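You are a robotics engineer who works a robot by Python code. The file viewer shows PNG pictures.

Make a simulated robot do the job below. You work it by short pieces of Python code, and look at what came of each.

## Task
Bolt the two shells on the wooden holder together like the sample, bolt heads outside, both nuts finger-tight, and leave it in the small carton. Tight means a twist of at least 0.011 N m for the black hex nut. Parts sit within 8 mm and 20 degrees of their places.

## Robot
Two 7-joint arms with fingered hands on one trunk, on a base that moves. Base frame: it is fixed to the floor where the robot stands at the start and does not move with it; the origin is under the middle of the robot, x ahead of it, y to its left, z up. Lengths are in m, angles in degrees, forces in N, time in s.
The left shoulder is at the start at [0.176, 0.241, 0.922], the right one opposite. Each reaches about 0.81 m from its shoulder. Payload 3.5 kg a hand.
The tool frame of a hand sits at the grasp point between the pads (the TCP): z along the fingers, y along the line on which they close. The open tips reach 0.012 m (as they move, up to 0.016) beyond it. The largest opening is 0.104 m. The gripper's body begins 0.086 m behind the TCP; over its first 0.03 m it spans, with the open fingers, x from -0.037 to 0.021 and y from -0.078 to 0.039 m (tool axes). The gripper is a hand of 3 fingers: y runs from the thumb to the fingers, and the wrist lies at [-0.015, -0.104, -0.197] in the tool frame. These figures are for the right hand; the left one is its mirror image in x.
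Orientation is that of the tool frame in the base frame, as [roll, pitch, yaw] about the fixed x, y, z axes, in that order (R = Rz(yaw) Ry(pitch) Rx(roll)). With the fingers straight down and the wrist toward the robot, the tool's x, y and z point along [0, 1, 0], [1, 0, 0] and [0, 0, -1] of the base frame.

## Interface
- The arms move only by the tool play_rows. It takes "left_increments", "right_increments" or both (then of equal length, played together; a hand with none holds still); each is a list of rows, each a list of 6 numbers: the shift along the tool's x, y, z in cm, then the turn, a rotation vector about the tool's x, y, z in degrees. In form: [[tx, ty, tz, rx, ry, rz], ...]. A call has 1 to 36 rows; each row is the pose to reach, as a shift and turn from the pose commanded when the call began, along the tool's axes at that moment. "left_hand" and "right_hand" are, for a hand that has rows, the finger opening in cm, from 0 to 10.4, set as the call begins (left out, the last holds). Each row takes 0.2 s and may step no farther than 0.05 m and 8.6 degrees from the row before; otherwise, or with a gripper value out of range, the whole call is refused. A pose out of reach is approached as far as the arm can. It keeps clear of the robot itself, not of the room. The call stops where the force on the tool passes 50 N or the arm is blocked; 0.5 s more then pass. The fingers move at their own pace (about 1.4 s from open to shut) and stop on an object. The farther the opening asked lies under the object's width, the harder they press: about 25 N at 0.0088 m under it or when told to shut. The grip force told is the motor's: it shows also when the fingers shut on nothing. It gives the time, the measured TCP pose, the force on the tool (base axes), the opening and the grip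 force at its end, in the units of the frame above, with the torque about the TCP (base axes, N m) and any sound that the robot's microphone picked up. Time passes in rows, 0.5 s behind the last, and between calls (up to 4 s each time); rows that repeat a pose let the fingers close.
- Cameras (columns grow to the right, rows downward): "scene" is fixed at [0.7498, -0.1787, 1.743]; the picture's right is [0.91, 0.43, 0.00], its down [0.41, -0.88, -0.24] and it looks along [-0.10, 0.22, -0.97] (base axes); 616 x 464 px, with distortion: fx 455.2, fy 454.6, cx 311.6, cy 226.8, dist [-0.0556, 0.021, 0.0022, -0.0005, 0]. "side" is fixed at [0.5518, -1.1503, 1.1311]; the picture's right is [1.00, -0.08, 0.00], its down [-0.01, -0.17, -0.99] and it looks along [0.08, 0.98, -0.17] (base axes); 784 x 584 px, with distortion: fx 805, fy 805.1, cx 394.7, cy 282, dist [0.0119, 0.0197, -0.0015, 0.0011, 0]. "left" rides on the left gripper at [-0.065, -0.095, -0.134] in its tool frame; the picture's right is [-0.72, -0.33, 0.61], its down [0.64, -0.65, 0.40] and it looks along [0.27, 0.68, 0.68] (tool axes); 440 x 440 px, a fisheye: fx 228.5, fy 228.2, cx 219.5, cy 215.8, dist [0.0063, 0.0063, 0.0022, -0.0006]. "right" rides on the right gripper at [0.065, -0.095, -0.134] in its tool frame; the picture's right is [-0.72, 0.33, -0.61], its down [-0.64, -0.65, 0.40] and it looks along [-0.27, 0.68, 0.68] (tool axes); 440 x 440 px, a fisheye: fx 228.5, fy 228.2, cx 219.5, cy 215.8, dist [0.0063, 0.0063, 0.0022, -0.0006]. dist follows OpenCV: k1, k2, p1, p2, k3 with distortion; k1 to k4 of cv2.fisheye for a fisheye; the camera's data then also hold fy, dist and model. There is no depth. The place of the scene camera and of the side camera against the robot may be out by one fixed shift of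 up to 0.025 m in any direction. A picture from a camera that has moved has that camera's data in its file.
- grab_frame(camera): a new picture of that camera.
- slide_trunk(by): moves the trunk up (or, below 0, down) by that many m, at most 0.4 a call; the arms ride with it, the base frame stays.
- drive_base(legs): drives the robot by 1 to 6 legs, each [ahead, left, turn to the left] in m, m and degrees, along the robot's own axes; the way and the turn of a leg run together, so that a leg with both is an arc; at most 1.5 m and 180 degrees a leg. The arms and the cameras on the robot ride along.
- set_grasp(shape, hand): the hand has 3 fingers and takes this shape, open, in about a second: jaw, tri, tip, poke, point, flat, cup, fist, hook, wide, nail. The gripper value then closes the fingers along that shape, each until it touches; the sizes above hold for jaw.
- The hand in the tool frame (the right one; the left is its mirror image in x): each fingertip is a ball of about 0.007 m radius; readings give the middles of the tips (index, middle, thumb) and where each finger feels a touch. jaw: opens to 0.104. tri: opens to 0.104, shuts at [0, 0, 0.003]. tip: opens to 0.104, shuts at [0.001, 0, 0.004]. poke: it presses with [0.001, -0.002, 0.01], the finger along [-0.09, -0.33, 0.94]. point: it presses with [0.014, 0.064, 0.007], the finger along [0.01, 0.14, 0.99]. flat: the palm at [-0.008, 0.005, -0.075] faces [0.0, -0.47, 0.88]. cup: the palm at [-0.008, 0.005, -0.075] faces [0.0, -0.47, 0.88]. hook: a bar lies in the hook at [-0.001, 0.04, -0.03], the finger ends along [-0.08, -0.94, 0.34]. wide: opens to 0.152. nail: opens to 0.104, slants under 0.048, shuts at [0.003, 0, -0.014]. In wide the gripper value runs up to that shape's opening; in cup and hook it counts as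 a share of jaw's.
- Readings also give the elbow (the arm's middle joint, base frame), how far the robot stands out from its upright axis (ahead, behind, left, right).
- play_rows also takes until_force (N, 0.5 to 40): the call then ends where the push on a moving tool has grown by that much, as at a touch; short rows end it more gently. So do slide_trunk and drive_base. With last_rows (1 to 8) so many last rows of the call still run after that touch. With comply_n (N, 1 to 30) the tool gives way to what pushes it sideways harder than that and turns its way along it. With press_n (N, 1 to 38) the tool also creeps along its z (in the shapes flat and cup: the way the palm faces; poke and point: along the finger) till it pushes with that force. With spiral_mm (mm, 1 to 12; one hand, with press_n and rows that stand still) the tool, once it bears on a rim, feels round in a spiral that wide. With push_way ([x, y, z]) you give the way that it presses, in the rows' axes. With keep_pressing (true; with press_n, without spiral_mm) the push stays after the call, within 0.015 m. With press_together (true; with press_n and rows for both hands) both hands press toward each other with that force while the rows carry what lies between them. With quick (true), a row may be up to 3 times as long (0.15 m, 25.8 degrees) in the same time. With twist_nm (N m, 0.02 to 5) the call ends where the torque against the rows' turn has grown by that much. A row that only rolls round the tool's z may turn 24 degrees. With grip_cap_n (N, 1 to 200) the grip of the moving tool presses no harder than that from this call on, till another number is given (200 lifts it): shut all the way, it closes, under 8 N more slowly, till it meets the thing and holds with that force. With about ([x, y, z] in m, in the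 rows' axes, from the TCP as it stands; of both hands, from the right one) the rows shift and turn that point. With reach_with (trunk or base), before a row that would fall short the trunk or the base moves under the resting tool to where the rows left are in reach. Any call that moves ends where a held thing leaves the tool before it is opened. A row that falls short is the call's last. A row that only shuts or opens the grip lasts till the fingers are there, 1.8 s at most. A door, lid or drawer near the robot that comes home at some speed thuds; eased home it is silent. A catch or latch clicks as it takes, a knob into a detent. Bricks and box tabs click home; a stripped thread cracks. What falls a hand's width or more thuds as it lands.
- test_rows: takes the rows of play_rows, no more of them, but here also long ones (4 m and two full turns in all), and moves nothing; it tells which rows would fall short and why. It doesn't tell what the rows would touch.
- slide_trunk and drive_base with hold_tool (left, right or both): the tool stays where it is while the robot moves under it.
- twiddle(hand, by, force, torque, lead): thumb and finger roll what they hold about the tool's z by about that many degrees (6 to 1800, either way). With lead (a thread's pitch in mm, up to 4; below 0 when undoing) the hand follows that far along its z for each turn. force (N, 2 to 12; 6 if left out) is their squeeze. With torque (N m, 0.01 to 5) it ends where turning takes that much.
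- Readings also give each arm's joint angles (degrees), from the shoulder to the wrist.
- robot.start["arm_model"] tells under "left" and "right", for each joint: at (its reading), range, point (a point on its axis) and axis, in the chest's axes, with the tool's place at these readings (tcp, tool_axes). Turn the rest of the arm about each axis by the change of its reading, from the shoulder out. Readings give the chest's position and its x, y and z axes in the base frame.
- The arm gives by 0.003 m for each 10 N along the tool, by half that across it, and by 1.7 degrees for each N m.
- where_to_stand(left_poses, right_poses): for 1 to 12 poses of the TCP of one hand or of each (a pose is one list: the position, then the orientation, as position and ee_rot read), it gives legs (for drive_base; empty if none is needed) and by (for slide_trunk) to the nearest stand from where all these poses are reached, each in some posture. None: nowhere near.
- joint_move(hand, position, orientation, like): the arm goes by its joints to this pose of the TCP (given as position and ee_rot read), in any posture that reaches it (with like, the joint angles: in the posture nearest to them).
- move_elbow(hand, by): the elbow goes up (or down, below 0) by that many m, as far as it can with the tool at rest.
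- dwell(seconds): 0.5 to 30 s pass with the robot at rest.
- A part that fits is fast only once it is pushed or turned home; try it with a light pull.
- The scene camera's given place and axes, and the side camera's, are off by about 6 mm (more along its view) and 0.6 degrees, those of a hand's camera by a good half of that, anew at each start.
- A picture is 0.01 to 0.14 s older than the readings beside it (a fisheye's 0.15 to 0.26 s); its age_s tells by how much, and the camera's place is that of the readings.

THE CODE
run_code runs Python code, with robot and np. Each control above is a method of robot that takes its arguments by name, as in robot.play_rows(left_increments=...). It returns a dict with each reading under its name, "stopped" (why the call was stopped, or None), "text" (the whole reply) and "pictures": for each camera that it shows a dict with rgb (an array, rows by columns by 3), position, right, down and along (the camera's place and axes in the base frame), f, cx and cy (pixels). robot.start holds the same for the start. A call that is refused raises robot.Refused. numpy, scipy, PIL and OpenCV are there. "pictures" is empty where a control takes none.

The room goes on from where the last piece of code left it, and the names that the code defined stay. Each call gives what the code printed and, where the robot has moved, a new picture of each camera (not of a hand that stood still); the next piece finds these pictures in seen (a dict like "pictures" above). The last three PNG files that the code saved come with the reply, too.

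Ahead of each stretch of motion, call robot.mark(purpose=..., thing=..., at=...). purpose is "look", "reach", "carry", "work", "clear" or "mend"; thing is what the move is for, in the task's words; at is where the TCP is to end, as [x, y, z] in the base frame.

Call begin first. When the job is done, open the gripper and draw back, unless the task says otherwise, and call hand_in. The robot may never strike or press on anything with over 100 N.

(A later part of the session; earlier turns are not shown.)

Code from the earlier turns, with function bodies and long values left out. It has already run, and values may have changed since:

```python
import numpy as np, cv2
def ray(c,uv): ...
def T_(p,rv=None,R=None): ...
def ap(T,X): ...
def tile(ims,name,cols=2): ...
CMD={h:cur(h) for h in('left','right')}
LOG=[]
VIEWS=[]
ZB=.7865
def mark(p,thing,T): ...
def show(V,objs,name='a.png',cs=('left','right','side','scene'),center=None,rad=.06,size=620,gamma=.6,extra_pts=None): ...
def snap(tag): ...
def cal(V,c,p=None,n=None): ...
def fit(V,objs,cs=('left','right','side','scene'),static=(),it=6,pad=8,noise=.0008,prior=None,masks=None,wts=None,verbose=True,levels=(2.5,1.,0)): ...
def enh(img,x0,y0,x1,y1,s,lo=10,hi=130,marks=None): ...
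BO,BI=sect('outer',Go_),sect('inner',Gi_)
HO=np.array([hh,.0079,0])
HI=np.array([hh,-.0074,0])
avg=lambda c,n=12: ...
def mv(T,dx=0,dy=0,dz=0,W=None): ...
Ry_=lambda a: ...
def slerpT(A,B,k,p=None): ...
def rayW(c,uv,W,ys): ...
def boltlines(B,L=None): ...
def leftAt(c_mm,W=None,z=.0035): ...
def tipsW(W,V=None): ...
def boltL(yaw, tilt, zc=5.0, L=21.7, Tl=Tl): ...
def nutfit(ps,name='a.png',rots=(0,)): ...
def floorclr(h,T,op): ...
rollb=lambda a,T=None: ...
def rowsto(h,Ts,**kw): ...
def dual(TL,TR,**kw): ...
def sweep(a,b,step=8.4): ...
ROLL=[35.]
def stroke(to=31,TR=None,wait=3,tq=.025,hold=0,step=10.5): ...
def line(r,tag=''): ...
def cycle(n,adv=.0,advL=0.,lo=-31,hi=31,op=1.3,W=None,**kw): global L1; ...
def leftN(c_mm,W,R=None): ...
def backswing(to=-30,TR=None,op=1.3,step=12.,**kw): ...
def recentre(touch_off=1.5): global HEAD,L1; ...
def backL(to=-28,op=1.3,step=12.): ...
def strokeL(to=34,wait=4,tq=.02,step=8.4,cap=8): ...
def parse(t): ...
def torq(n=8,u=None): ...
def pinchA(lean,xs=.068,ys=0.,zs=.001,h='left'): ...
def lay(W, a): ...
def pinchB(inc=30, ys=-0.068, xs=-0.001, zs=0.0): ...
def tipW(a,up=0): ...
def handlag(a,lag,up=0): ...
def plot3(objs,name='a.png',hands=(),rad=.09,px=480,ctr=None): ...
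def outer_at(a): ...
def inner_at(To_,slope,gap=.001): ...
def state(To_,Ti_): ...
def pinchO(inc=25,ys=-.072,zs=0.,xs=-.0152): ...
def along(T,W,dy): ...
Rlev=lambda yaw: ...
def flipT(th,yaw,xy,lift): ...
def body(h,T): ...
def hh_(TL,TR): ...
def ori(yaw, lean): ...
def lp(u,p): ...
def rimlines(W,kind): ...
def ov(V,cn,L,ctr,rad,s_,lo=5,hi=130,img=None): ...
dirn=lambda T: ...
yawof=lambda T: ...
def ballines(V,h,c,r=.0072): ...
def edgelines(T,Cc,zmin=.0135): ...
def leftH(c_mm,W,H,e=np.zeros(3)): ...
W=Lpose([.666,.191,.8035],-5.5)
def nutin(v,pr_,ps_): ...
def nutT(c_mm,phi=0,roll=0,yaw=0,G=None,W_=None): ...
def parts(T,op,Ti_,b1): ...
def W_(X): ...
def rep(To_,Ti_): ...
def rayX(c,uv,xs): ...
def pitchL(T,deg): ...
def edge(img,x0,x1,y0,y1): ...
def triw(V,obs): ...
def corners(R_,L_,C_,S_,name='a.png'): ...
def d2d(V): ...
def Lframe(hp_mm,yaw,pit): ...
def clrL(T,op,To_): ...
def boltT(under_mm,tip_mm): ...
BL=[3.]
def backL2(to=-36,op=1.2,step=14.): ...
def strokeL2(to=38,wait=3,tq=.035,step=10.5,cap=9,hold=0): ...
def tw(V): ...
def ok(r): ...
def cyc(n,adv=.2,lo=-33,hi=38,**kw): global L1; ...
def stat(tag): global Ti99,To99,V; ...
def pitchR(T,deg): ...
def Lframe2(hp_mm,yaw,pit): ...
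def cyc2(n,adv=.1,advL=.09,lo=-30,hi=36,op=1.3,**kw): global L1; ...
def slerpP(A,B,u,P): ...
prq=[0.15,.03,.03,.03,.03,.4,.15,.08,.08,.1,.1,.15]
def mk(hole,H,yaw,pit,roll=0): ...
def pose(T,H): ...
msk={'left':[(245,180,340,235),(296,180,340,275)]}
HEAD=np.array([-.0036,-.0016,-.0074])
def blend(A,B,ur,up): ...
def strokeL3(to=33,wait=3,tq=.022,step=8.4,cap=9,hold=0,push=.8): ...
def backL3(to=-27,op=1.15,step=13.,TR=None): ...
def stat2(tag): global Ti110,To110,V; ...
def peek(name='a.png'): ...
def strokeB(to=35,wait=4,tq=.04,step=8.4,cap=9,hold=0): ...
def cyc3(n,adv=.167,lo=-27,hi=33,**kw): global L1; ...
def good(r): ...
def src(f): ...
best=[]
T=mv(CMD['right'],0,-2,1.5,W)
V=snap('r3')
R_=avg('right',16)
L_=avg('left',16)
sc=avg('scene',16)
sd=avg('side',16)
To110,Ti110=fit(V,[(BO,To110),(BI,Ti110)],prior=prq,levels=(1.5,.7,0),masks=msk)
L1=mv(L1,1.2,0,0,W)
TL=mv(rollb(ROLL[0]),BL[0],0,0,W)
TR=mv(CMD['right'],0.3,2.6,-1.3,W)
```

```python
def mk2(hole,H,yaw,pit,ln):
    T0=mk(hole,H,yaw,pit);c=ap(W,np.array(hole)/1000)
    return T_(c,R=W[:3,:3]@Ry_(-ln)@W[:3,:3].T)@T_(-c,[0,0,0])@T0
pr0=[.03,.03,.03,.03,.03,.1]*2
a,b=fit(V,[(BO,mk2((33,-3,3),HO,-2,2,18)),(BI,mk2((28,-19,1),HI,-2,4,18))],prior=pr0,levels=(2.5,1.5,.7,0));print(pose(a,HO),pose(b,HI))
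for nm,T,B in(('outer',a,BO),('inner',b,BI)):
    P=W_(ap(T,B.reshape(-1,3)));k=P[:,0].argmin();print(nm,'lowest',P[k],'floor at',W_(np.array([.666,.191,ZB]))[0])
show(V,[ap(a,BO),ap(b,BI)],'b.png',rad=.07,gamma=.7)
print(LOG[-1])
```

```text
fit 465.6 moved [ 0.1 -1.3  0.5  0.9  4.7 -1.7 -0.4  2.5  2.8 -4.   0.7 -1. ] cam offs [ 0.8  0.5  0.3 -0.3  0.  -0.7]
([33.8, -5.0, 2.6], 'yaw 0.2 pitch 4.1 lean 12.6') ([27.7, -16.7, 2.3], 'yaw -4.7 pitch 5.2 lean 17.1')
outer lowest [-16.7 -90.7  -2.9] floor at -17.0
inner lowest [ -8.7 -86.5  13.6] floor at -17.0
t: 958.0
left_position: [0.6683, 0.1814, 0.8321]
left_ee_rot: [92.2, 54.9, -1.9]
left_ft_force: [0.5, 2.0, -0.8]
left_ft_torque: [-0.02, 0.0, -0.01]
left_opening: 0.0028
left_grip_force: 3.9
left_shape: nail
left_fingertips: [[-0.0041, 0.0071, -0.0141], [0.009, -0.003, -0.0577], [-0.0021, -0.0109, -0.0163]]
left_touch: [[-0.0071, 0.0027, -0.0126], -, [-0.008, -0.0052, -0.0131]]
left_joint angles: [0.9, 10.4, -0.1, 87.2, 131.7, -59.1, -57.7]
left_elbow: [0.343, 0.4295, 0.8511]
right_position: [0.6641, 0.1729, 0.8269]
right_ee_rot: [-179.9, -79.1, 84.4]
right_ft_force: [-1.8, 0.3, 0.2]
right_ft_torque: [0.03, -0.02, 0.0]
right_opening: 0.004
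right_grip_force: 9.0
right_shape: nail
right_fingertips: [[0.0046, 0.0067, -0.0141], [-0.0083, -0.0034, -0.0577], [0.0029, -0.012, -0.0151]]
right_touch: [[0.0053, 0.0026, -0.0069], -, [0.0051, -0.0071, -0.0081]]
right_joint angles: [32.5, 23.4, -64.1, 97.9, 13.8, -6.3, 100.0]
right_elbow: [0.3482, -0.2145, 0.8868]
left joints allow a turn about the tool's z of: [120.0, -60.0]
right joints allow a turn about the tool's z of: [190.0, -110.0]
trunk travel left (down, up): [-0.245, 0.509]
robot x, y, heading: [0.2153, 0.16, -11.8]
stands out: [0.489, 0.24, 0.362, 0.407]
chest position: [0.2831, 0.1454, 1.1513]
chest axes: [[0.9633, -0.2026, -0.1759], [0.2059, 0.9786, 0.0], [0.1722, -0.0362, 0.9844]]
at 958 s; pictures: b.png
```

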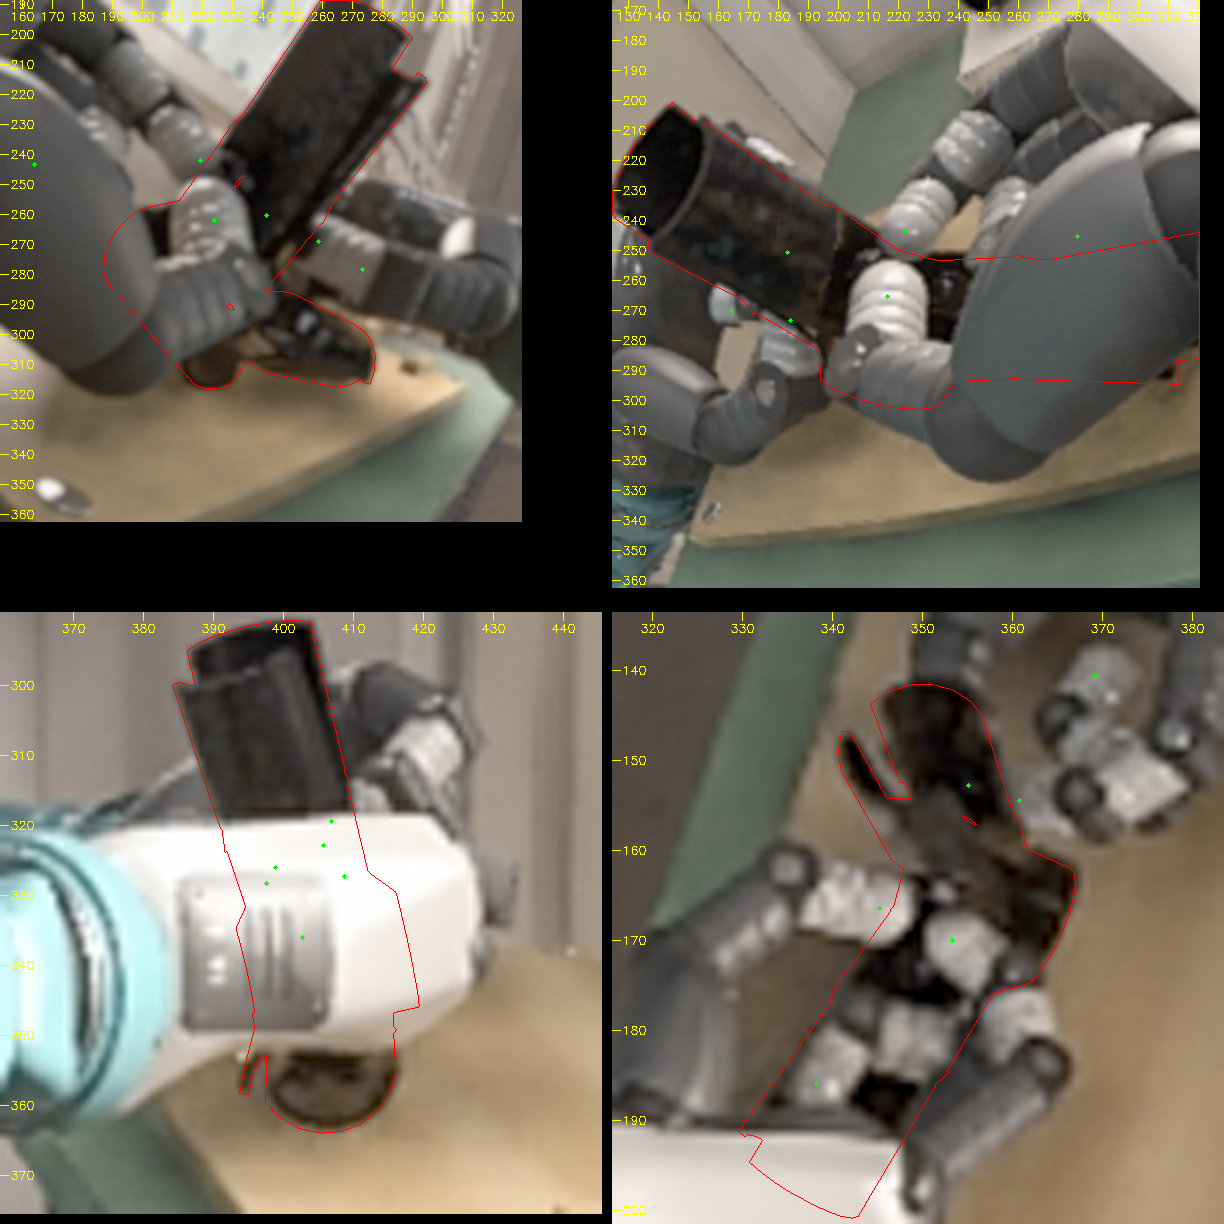

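```python
To110,Ti110=a,b
R_=avg('right',24);L_=avg('left',24);sc=avg('scene',24)
tile([enh(R_,190,235,230,275,17,0,110),enh(L_,212,228,252,268,17,0,110),enh(sc,340,148,370,178,22,0,160)],'c.png',2)
print('nut hl',triw(V,[('right',(211,252)),('scene',(351.7,164.5))]))
def rayW(V,cn,u):
    c=cal(V,cn);d=ray(c,np.array(u,float));d=np.array(d).reshape(-1)[-3:] if not isinstance(d,tuple) else np.array(d[1]).reshape(3)
    return W_(c['position']),W[:3,:3].T@d/np.linalg.norm(d)
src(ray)
o,d=rayW(V,'left',(228,244.3))
for y in range(-2,9,2):print(y,(o+d*(y-o[1])/d[1]).round(1))
```

```text
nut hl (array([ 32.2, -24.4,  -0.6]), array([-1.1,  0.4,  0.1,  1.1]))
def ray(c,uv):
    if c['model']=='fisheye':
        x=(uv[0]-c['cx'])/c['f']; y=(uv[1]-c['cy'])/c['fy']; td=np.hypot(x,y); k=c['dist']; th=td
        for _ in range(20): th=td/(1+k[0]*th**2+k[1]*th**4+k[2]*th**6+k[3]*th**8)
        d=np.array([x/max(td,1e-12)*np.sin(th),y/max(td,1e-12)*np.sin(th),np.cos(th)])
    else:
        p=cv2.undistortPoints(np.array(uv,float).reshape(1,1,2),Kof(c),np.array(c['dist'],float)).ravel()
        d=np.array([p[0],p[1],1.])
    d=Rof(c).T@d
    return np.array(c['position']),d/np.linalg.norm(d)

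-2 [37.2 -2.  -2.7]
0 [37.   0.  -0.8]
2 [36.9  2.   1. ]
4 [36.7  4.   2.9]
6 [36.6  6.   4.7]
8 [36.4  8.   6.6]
at 958 s; pictures: c.png
```

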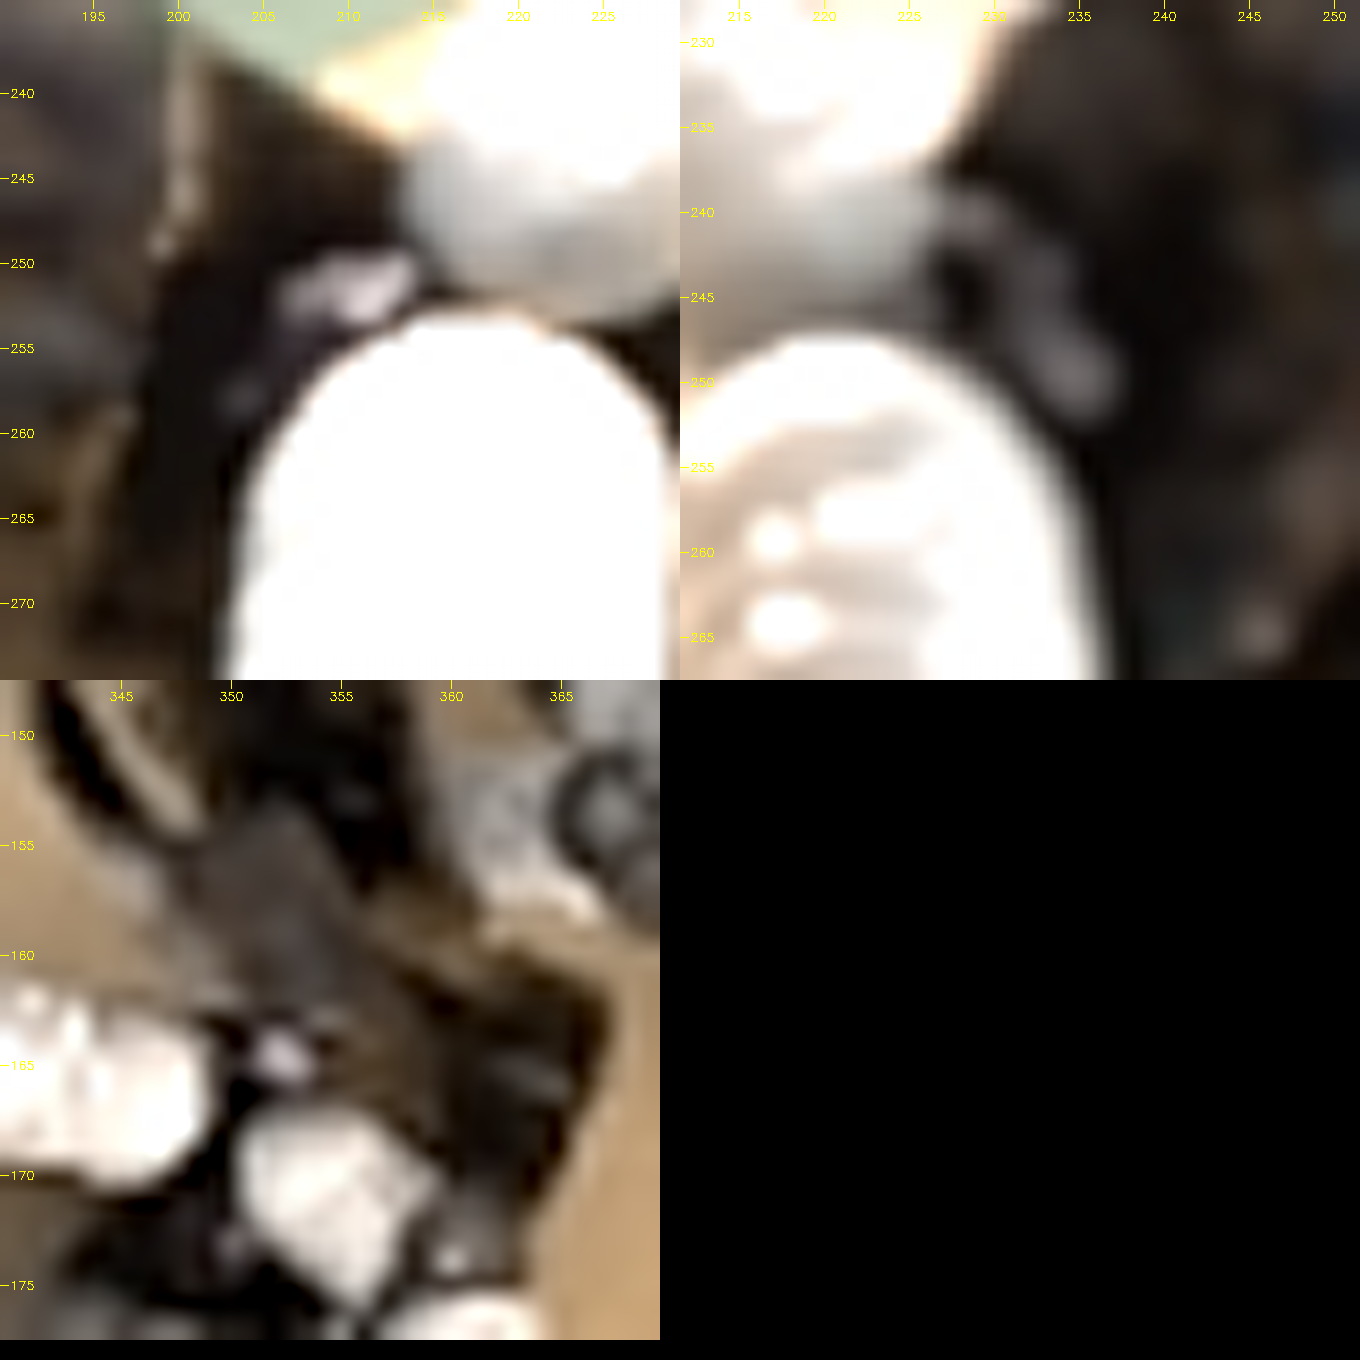

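```python
L1=mv(L1,0.5,1.5,0,W)
r=backL3(-29)
V=snap('r5');tw(V)
a,b=fit(V,[(BO,mk2((31,-4,0),HO,-2,2,2)),(BI,mk2((27,-18,1),HI,-2,4,5))],prior=prq,levels=(2.5,1.5,.7,0),masks=msk);print(pose(a,HO),pose(b,HI));rep(a,b);To110,Ti110=a,b
peek()
```

```text
back 960.5 FL [-0.2, 0.2, -1.2] FR [0.8, -0.9, 0.0] g 0.1 5.1 L [None, None, [-6, -15, -9]] R None
r5 203 left cam-cmd [-0.9 -0.5 -1.6] read-cmd [-1.   0.9 -1.4] rot [-0.  -0.2  0.2]
r5 203 right cam-cmd [ 1.  -1.2  0.3] read-cmd [-1.2 -0.1  0.5] rot [0.  0.2 0.1]
right touch mid in W [ 29.5 -25.   -0. ]
fit 324.7 moved [ 1.2 -1.7 -2.4  0.9 -4.1 -0.2 -0.9  2.   6.  -2.6 -2.  -1.5] cam offs [ 1.1  0.1  0.1 -1.  -0.2 -0.7]
([32.2, -5.8, -0.6], 'yaw -0.8 pitch 2.1 lean 6.8') ([26.3, -16.0, 6.3], 'yaw -4.4 pitch 5.6 lean 7.5')
nut [ 24.8 -25.9   0.1] cmd [ 25.3 -24.6   0.3] read [ 25.8 -24.8   1.5] head [31.6 -1.4 -0.6] outer hole [32.2 -5.8 -0.6] inner hole [ 26.3 -16.    6.3]
at 961 s; pictures: scene, right, left, side, a.png
```

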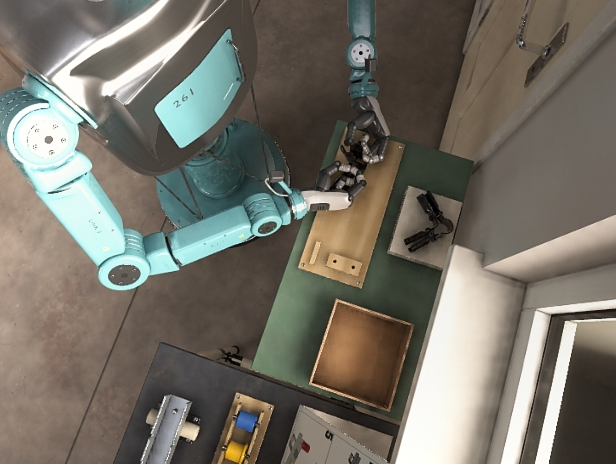

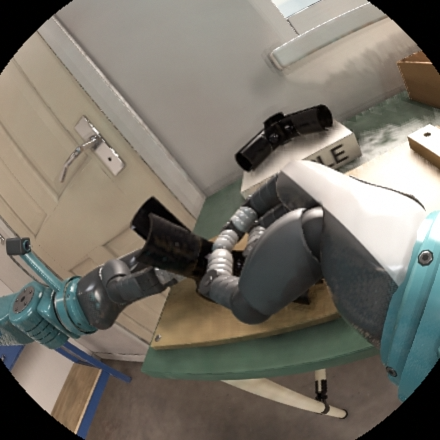

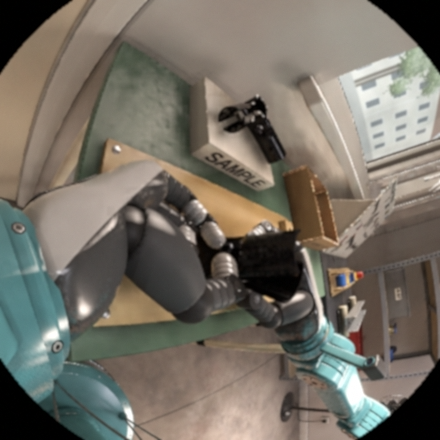

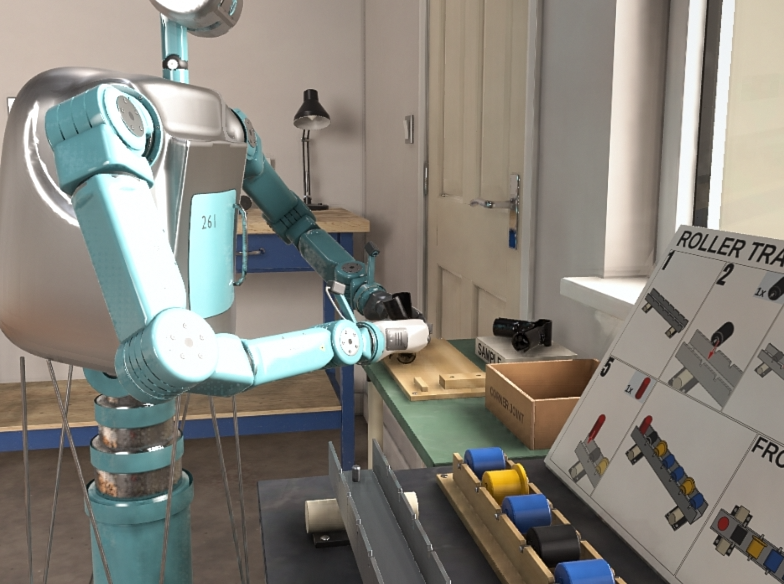

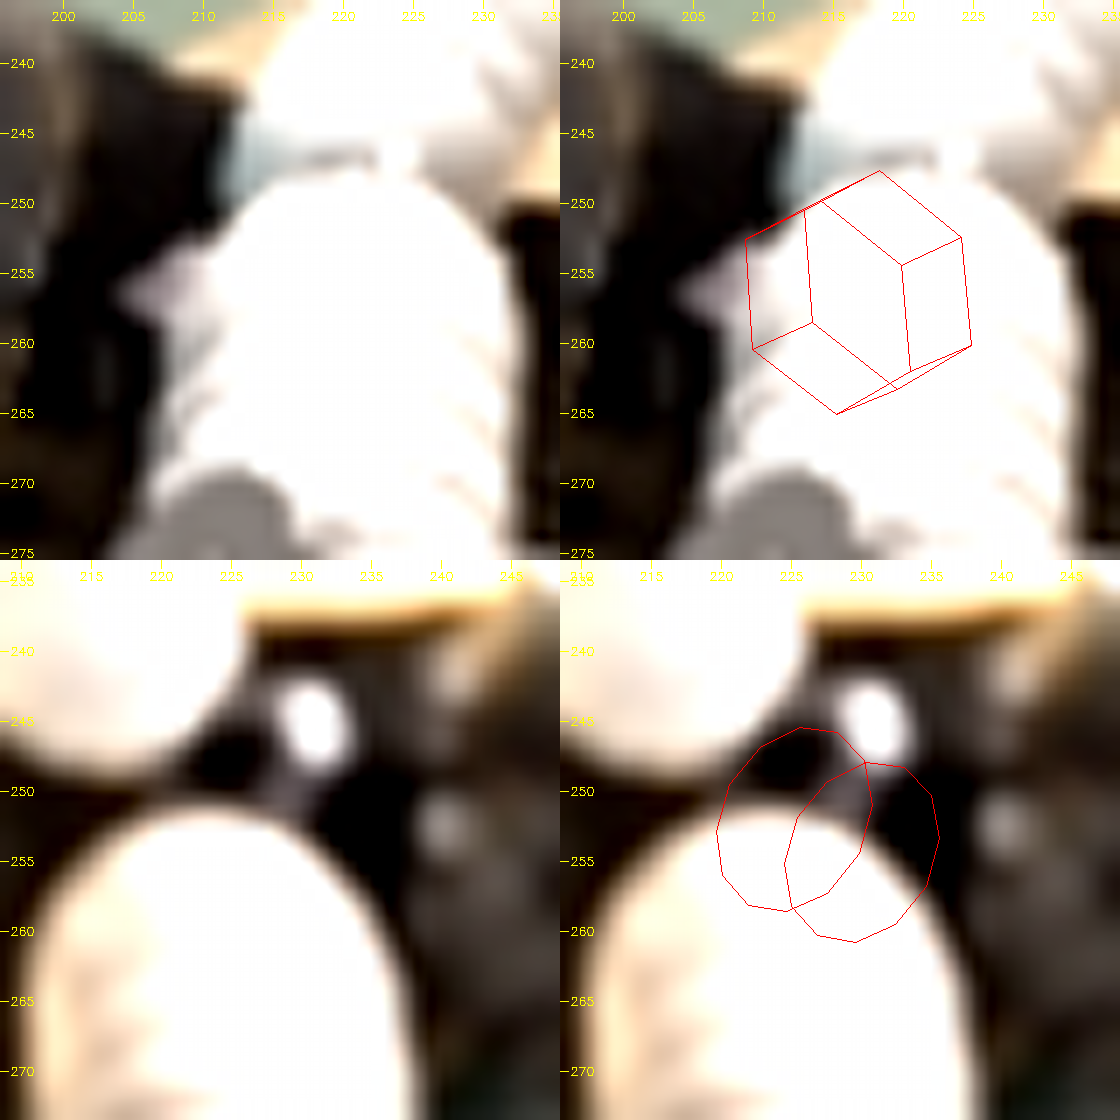

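```python
T=mv(CMD['right'],0,-2,1.5,W)
mark('mend','nut',T)
r=rowsto('right',[slerpT(CMD['right'],T,u) for u in(.4,.8,1)],right_hand=1.7)
V=snap('r6')
a,b=fit(V,[(BO,mk2((31,-5,0),HO,-2,2,3)),(BI,mk2((27,-18,2),HI,-2,4,7))],prior=prq,levels=(2.5,1.5,.7,0),masks=msk);print(pose(a,HO),pose(b,HI));rep(a,b);To110,Ti110=a,b
R_=avg('right',16);L_=avg('left',16);sc=avg('scene',16);sd=avg('side',16)
tile([enh(R_,185,225,245,285,11,0,110),enh(L_,205,225,255,275,13,0,90),enh(sc,335,143,370,178,19,0,140),enh(sd,380,285,420,325,16,0,130)],'c.png',2)
```

```text
t 962.3
  + left_touch : [None, None, [-0.0074, -0.0132, -0.0095]]
  + right_touch : [None, [-0.0175, 0.0049, -0.0278], None]
  + right joints allow a turn about the tool's z of : [190.0, -110.0]
r6 204 left cam-cmd [-0.5  0.8 -1.1] read-cmd [-0.8  0.9 -1.3] rot [ 0.1 -0.3 -0.1]
r6 204 right cam-cmd [-1.1 -1.2  1.1] read-cmd [ 0.  -0.7  0.4] rot [0.  0.2 0.2]
fit 182.9 moved [ 0.4  0.9 -2.2  1.2 -1.  -0.2 -1.6  0.6  1.8 -7.9 -6.2  0.3] cam offs [ 0.5  0.1  0.1  0.1  0.1 -0.6]
([31.6, -4.3, -1.4], 'yaw -0.5 pitch 2.2 lean 4.2') ([25.4, -17.4, 1.7], 'yaw -10.3 pitch 2.8 lean 14.0')
nut [ 25.8 -27.8   2.6] cmd [ 25.3 -26.6   1.8] read [ 25.7 -27.3   1.7] head [32.1 -0.2 -0.3] outer hole [31.6 -4.3 -1.4] inner hole [ 25.4 -17.4   1.7]
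at 962 s; pictures: scene, right, side, c.png
```

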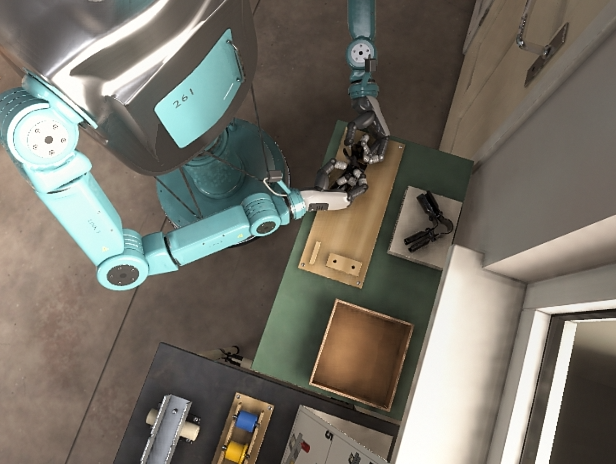

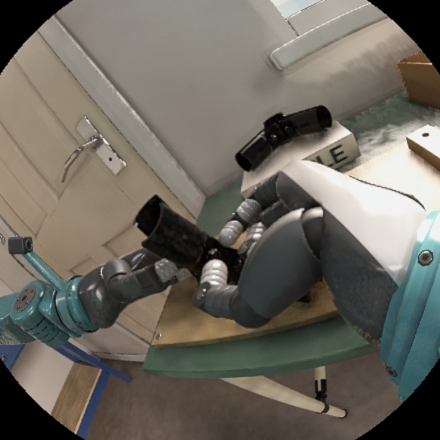

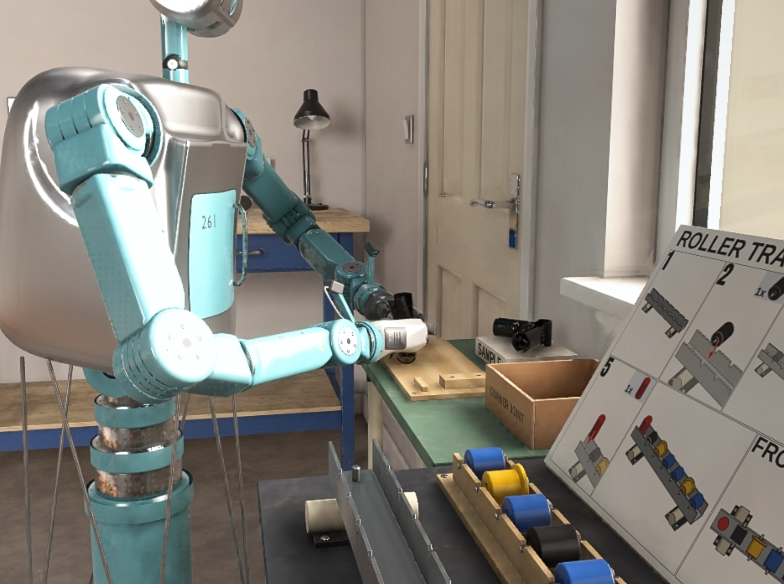

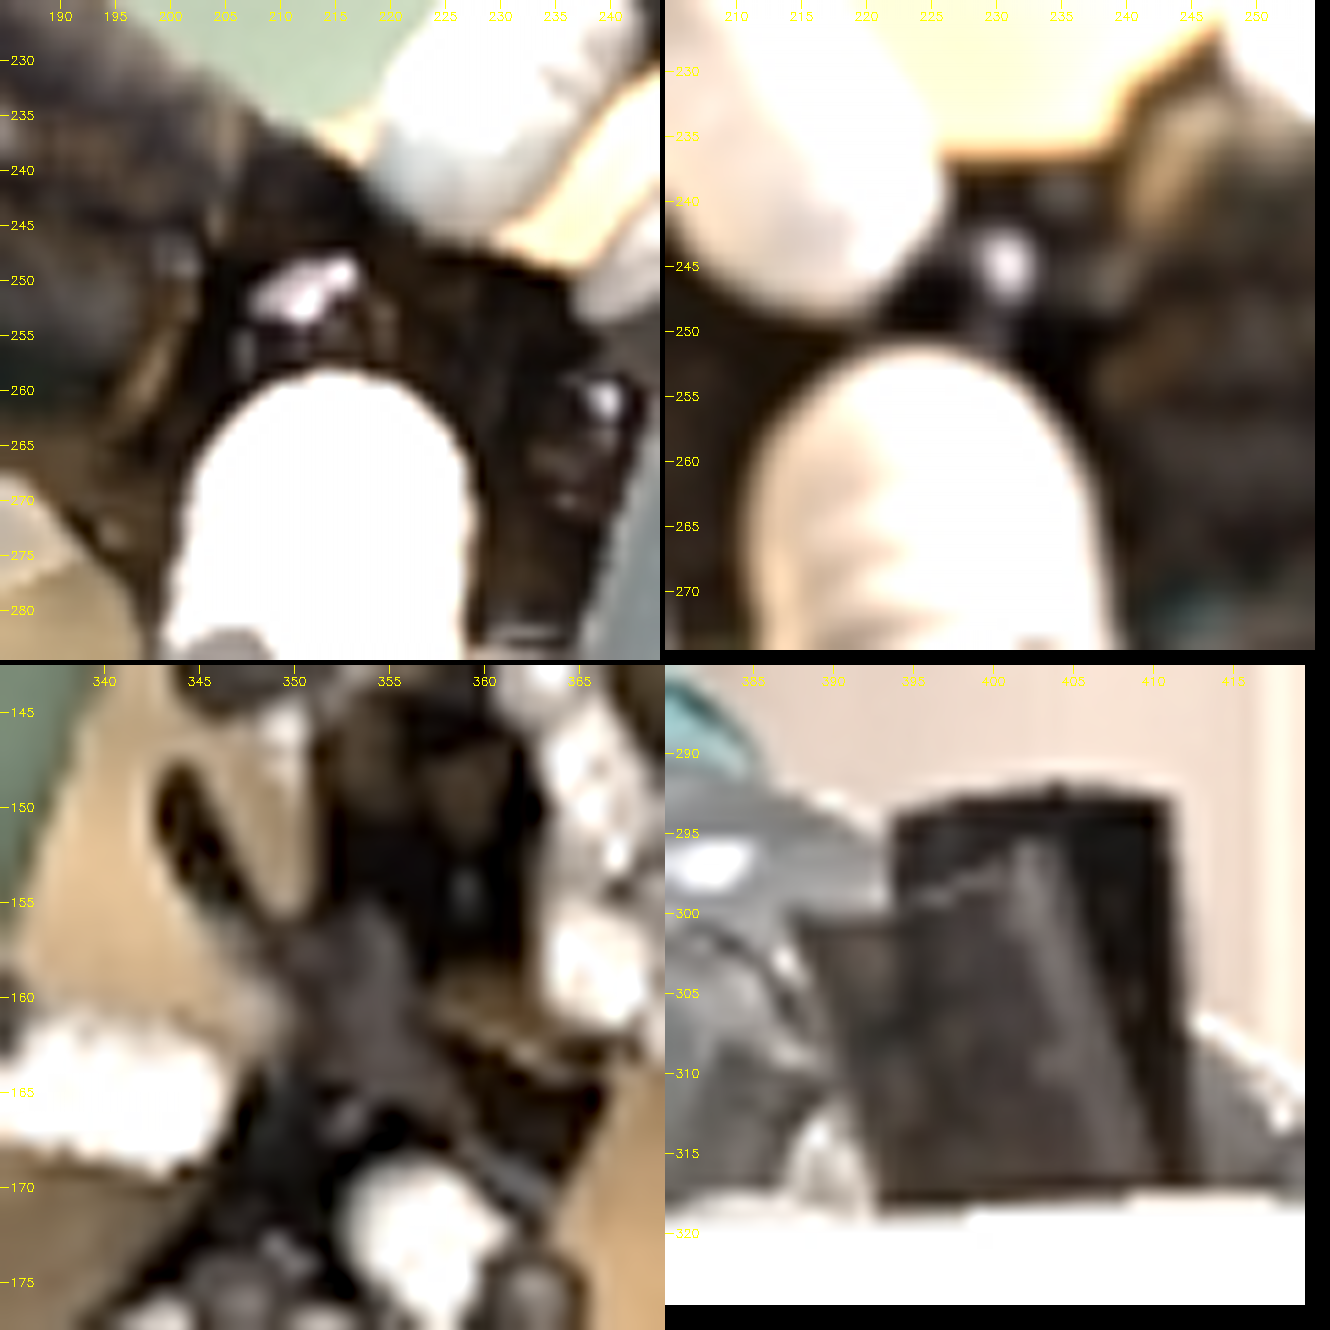

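```python
import re
print(len(LOG))
for i,t in enumerate(LOG):
    ls=t.split('\n')
    tt=[l for l in ls if l.startswith('t:')]
    ex=[l for l in ls if re.search('stop|twist|roll|torque against|sound|slip',l,re.I) and 'joints allow' not in l]
    if ex:print(i,tt[0] if tt else '',' | '.join(e[:230] for e in ex))
```

```text
358
5 t: 22.8 stopped in row 6 (left hand): the force on the tool changed by as much as was asked; the commanded pose now lies on the row's line, as far along as the tool got
14 t: 40.3 stopped in row 4 (left hand): the force on the tool changed by as much as was asked; the commanded pose now lies on the row's line, as far along as the tool got
26 t: 68.1 stopped in row 3 (right hand): the held thing left the tool; the commanded pose is now the measured one
65 t: 213.3 fingers rolled: 93.0 | stopped: the wrist has no room to roll
70 t: 234.0 fingers rolled: 92.0 | stopped: it turns too hard, or the strokes slip, at about 0.08 N m
137 t: 413.7 stopped in row 10 (left hand): the held thing left the tool; the commanded pose is now the measured one
143 t: 425.4 stopped in row 6 (right hand): the held thing left the tool; the commanded pose is now the measured one
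155 t: 453.5 stopped in row 13 (left hand): the torque grew by the amount asked; the commanded pose is now the measured one
157 t: 459.2 stopped in row 14 (left hand): the torque grew by the amount asked; the commanded pose is now the measured one
223 t: 631.1 stopped in row 6 (right hand): the force on the tool changed by as much as was asked; the commanded pose now lies on the row's line, as far along as the tool got
230 t: 643.9 stopped in row 7 (right hand): the force on the tool changed by as much as was asked; the commanded pose now lies on the row's line, as far along as the tool got
231 t: 645.6 stopped in row 6 (right hand): the force on the tool changed by as much as was asked; the commanded pose now lies on the row's line, as far along as the tool got
234 t: 650.6 stopped in row 8 (right hand): the force on the tool changed by as much as was asked; the commanded pose now lies on the row's line, as far along as the tool got
241 t: 663.5 stopped in row 7 (right hand): the force on the tool changed by as much as was asked; the commanded pose now lies on the row's line, as far along as the tool got
253 t: 692.5 stopped in row 10 (right hand): the force on the tool changed by as much as was asked; the commanded pose now lies on the row's line, as far along as the tool got
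258 t: 702.5 stopped in row 4 (left hand): the held thing left the tool; the commanded pose is now the measured one
276 t: 750.0 stopped in row 4 (left hand): the held thing left the tool; the commanded pose is now the measured one
282 t: 764.7 stopped in row 5 (right hand): the held thing left the tool; the commanded pose is now the measured one
312 t: 838.2 stopped in row 12 (left hand): the torque grew by the amount asked; the commanded pose is now the measured one
at 962 s; pictures: none, as the robot has not moved
```

```python
def short(i):
    t=LOG[i];d={}
    for l in t.split('\n'):
        if ': ' in l:k,v=l.split(': ',1);d[k]=v
    g=lambda k:d.get(k,'')
    print(i,g('t'),'Lrot',g('left_ee_rot'),'Lp',g('left_position'),'op',g('left_opening'),'F',g('left_ft_force'),'T',g('left_touch'),'|| Rrot',g('right_ee_rot'),'Rp',g('right_position'),'op',g('right_opening'),g('right_shape'),'T',g('right_touch'),g('fingers rolled'))
for i in list(range(60,75)):short(i)
print()
for i in list(range(146,166)):short(i)
print([ (k,v.get('tag'),v['S']['t']) for k,v in enumerate(VIEWS)][30:110] if 'tag' in VIEWS[0] else list(VIEWS[0].keys()))
```

```text
2219, 0.8274] op 0.0063 nail T [[0.0018, 0.0035, -0.0103], -, [0.0036, -0.0074, -0.0125]] 
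74 241.4 Lrot [-98.6, 55.5, 165.6] Lp [0.6669, 0.2425, 0.8333] op 0.0049 F [0.1, 0.9, 1.1] T [[0.0, 0.0052, 0.0038], -, [-0.0006, -0.0046, 0.0033]] || Rrot [179.7, -84.5, 84.9] Rp [0.6632, 0.2221, 0.8269] op 0.0105 nail T [[0.0067, 0.0148, -0.0073], [-0.0155, -0.0039, -0.0361], -] 

146 432.7 Lrot [133.7, 89.5, 35.9] Lp [0.6695, 0.2565, 0.8333] op 0.0384 F [-0.7, 0.8, 0.0] T  || Rrot [179.7, -84.6, 84.9] Rp [0.6633, 0.2277, 0.8262] op 0.0048 nail T [[0.0006, 0.0023, -0.0088], [-0.0166, -0.0005, -0.0347], [0.0022, -0.0084, -0.008]] 
147 435.6 Lrot [129.6, 89.4, 30.3] Lp [0.6681, 0.2414, 0.8294] op 0.017 F [0.4, -0.1, -0.1] T  || Rrot [179.7, -84.6, 84.9] Rp [0.6617, 0.2271, 0.828] op 0.0044 nail T [[0.0014, 0.0028, -0.008], -, [-0.0001, -0.0073, -0.0072]] 
148 436.8 Lrot [129.6, 89.4, 30.3] Lp [0.6664, 0.2322, 0.8319] op 0.0153 F [-0.6, 0.3, 0.0] T  || Rrot [179.7, -84.6, 84.9] Rp [0.6617, 0.2271, 0.828] op 0.0044 nail T [[0.0013, 0.0029, -0.0076], -, [-0.0005, -0.0082, -0.0073]] 
149 438.6 Lrot [129.6, 89.4, 30.3] Lp [0.667, 0.2323, 0.8306] op 0.0058 F [-0.1, 2.2, -1.3] T [[-0.0033, 0.0035, -0.0096], -, [-0.0028, -0.0063, -0.0096]] || Rrot [179.7, -84.6, 84.9] Rp [0.6628, 0.2254, 0.8286] op 0.0041 nail T [[0.0006, 0.0045, -0.0071], -, [-0.0006, -0.0082, -0.0076]] 
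150 439.7 Lrot [124.2, 89.3, 24.8] Lp [0.6642, 0.2328, 0.8295] op 0.0058 F [1.8, 1.6, 2.0] T [[-0.0041, 0.003, -0.0098], -, [-0.0042, -0.0068, -0.0117]] || Rrot [179.7, -84.6, 84.9] Rp [0.663, 0.2242, 0.8265] op 0.0041 nail T [[0.0009, 0.0029, -0.0084], -, [0.0006, -0.0084, -0.008]] 
151 441.2 Lrot [129.6, 89.4, 30.3] Lp [0.6622, 0.2312, 0.8287] op 0.0053 F [0.8, -0.1, 1.0] T [[-0.0048, 0.0042, -0.0101], -, [-0.005, -0.006, -0.0092]] || Rrot [179.7, -84.6, 84.9] Rp [0.6631, 0.2245, 0.8263] op 0.0118 nail T  
152 442.8 Lrot [-95.9, 62.5, 167.8] Lp [0.6626, 0.2315, 0.8278] op 0.0053 F [0.2, -0.5, 0.0] T [[-0.0056, 0.003, -0.0097], -, [-0.0048, -0.0068, -0.0081]] || Rrot [179.7, -84.6, 84.9] Rp [0.6621, 0.2247, 0.8272] op 0.011 nail T  
153 446.2 Lrot [88.0, 56.0, -15.2] Lp [0.6671, 0.2309, 0.8306] op 0.0045 F [1.4, 1.1, 0.5] T [[-0.0049, 0.0043, -0.0079], -, [-0.0051, -0.0059, -0.0078]] || Rrot [179.7, -84.6, 84.9] Rp [0.6619, 0.2248, 0.8269] op 0.0048 nail T [[0.0016, 0.0031, -0.0093], -, [0.0008, -0.0082, -0.0101]] 
154 448.9 Lrot [-96.7, 62.6, 167.2] Lp [0.6619, 0.2294, 0.8295] op 0.0135 F [0.4, 0.2, -0.3] T [-, -, [-0.0071, -0.0135, -0.0084]] || Rrot [179.7, -84.6, 84.9] Rp [0.662, 0.2248, 0.8272] op 0.0036 nail T [[0.0014, 0.003, -0.0096], -, [0.0007, -0.0076, -0.0094]] 
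155 453.5 Lrot [87.9, 55.8, -15.5] Lp [0.6655, 0.2294, 0.8316] op 0.0045 F [0.3, 1.2, -0.4] T [[-0.0048, 0.0049, -0.0074], -, [-0.0037, -0.0065, -0.0079]] || Rrot [179.7, -84.6, 84.9] Rp [0.6612, 0.2243, 0.8271] op 0.0036 nail T [[0.0014, 0.0028, -0.0114], -, [0.0009, -0.0066, -0.0132]] 
156 455.7 Lrot [-96.6, 64.1, 167.1] Lp [0.6613, 0.2291, 0.8309] op 0.0038 F [0.6, 0.3, -1.9] T [[-0.0038, 0.0018, -0.0082], -, [-0.0045, -0.0068, -0.0077]] || Rrot [179.7, -84.5, 84.9] Rp [0.6618, 0.2251, 0.826] op 0.0104 nail T [[0.0073, 0.0066, -0.0073], [-0.0169, -0.0019, -0.0377], [0.005, -0.0084, -0.0129]] 
157 459.2 Lrot [87.0, 85.0, -12.9] Lp [0.6652, 0.2315, 0.8319] op 0.0032 F [0.8, 0.5, 0.1] T [[-0.0058, 0.0027, -0.0071], -, [-0.0053, -0.0075, -0.0069]] || Rrot [179.7, -84.5, 84.9] Rp [0.661, 0.2243, 0.8264] op 0.0056 nail T [[0.002, 0.003, -0.0098], [-0.0172, 0.0021, -0.0337], [0.0026, -0.0063, -0.0126]] 
158 461.4 Lrot [-95.8, 72.5, 167.1] Lp [0.663, 0.2288, 0.8296] op 0.0134 F [-0.6, -0.3, 0.2] T  || Rrot [179.7, -84.6, 84.9] Rp [0.661, 0.2244, 0.8263] op 0.0056 nail T [[0.0041, 0.0034, -0.0124], -, [0.0026, -0.0072, -0.0129]] 
159 463.0 Lrot [-96.4, 72.7, 166.5] Lp [0.6629, 0.2292, 0.8293] op 0.0043 F [0.6, 0.9, 0.7] T [[-0.0023, 0.0023, -0.0074], -, [-0.0029, -0.0073, -0.0093]] || Rrot [179.7, -84.6, 84.9] Rp [0.6609, 0.2241, 0.8263] op 0.006 nail T [[0.0047, 0.0043, -0.0124], -, [0.0028, -0.0068, -0.0128]] 
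160 464.1 Lrot [-95.0, 86.3, 166.3] Lp [0.6636, 0.2299, 0.8309] op 0.0042 F [-0.1, 1.4, -0.3] T [[-0.003, 0.003, -0.0079], -, [-0.0028, -0.0076, -0.008]] || Rrot [179.7, -84.6, 84.9] Rp [0.6611, 0.2238, 0.8264] op 0.006 nail T [[0.0024, 0.0035, -0.009], -, [0.0029, -0.0068, -0.0129]] 
161 465.6 Lrot [86.2, 79.7, -14.4] Lp [0.6647, 0.229, 0.8315] op 0.0042 F [-0.3, 2.7, -0.2] T [[-0.0045, 0.0029, -0.007], -, [-0.0037, -0.0074, -0.0078]] || Rrot [179.7, -84.6, 84.9] Rp [0.6608, 0.2232, 0.8262] op 0.0062 nail T [[0.0027, 0.005, -0.0094], -, [0.0043, -0.0071, -0.0132]] 
162 469.7 Lrot [86.2, 79.7, -14.4] Lp [0.6648, 0.2288, 0.8313] op 0.0035 F [0.0, 1.8, -0.5] T [[-0.0048, 0.0016, -0.0084], -, [-0.003, -0.0066, -0.0081]] || Rrot [179.7, -84.6, 84.9] Rp [0.6606, 0.2228, 0.8266] op 0.0061 nail T [[0.0022, 0.0038, -0.01], -, [0.004, -0.0071, -0.013]] 
163 470.8 Lrot [86.5, 67.8, -14.9] Lp [0.6654, 0.2286, 0.8324] op 0.0035 F [0.9, 2.1, 0.2] T [[-0.0042, 0.0024, -0.008], -, [-0.0041, -0.0063, -0.0076]] || Rrot [179.7, -84.6, 84.9] Rp [0.6601, 0.2222, 0.8258] op 0.0064 nail T [[0.0031, 0.0039, -0.01], [-0.0162, 0.0004, -0.0323], [0.0037, -0.0065, -0.0133]] 
164 472.3 Lrot [88.1, 55.7, -15.1] Lp [0.6653, 0.2285, 0.833] op 0.0036 F [-1.4, 2.4, -0.7] T [[-0.0036, 0.0036, -0.0078], -, [-0.0029, -0.0068, -0.0077]] || Rrot [179.7, -84.6, 84.9] Rp [0.6603, 0.2222, 0.8258] op 0.0064 nail T [[0.0027, 0.0041, -0.0094], -, [0.0038, -0.0079, -0.0127]] 
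165 480.0 Lrot [-95.2, 82.4, 166.5] Lp [0.663, 0.2281, 0.8316] op 0.0138 F [-0.1, 0.7, -0.5] T  || Rrot [179.7, -84.6, 84.9] Rp [0.6602, 0.2227, 0.8258] op 0.0052 nail T [[0.0028, 0.003, -0.01], -, [0.0028, -0.0068, -0.0103]] 
[(30, 'inner on? 2', 93.4), (31, 'bolt deeper', 94.3), (32, 'inner released', 96.4), (33, 'over nut 1', 99.5), (34, 'at nut 1', 100.6), (35, 'nut 1 pinched', 103.0), (36, 'nut before tip', 107.7), (37, 'nut on tip', 110.8), (38, 'first roll', 113.0), (39, 'pull test', 114.3), (40, 'nut back', 118.6), (41, 'nail open', 121.5), (42, 'nail 2cm', 123.5), (43, 'nail at nut', 124.9), (44, 'nail pinched', 127.3), (45, 'nail lifted', 128.4), (46, 'nut before tip 2', 132.9), (47, 'nut on tip 2', 134.9), (48, 'roll 2', 137.6), (49, 'pull 2', 139.9), (50, 'nut on bolt?', 141.1), (51, 'at nut on bolt', 142.4), (52, 'nut regripped', 144.4), (53, 'centred', 145.8), (54, 'nut regripped 2', 147.2), (55, 'left open', 149.2), (56, 'tw1', 181.3), (57, 'set back', 183.8), (58, 'before head', 185.1), (59, 'at head', 186.0), (60, 'head gripped', 188.0), (61, 'bolt level', 189.1), (62, 'at nut 1b', 190.7), (63, 'regrip head', 194.6), (64, 'before twiddle R', 197.6), (65, 'after twiddle R', 213.3), (66, 'right open', 214.7), (67, 'right deeper', 216.5), (68, 'tw2', 234.0), (69, 'squared', 236.5), (70, 'ratchet -35', 261.1), (71, 'ratchet 13', 309.0), (72, 'open 21', 355.8), (73, 'head slipped', 413.7), (74, 'settled', 416.5), (75, 'thumb on edge', 418.1), (76, 'squared uprights', 425.4), (77, 'slid back', 427.8), (78, 'before head', 432.7), (79, 'left nail before head', 435.6), (80, 'levelled', 441.2), (81, 'twist stop', 453.5), (82, 'left open', 461.4), (83, 'released 1', 494.7), (84, 'pre top pinch', 500.9), (85, 'top pinch A', 508.4), (86, 'on side', 520.4), (87, 'outer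 swung', 520.9), (88, 'eased', 523.8), (89, 'pushed back', 525.9), (90, 'side pose', 529.3), (91, 'pre pinch B', 531.4), (92, 'pre pinch B2', 532.9), (93, 'pinch B', 536.2), (94, 'flipped', 543.4), (95, 'set down', 545.1), (96, 'over bolt 2', 551.0), (97, 'at bolt 2', 553.1), (98, 'bolt 2 lifted', 556.3), (99, 'pre insert 2', 561.6), (100, 'pinch inner 2', 564.7), (101, 'inner lifted', 566.5), (102, 'inner squared', 568.3), (103, 'near hole 2', 569.8), (104, 'in outer hole 2', 571.3), (105, 'in outer hole 2b', 571.8), (106, 'squared again', 574.2), (107, 'through inner 2', 577.3), (108, 'bolt 2 in', 579.0), (109, 'unloaded', 581.1)]
at 962 s; pictures: none, as the robot has not moved
```

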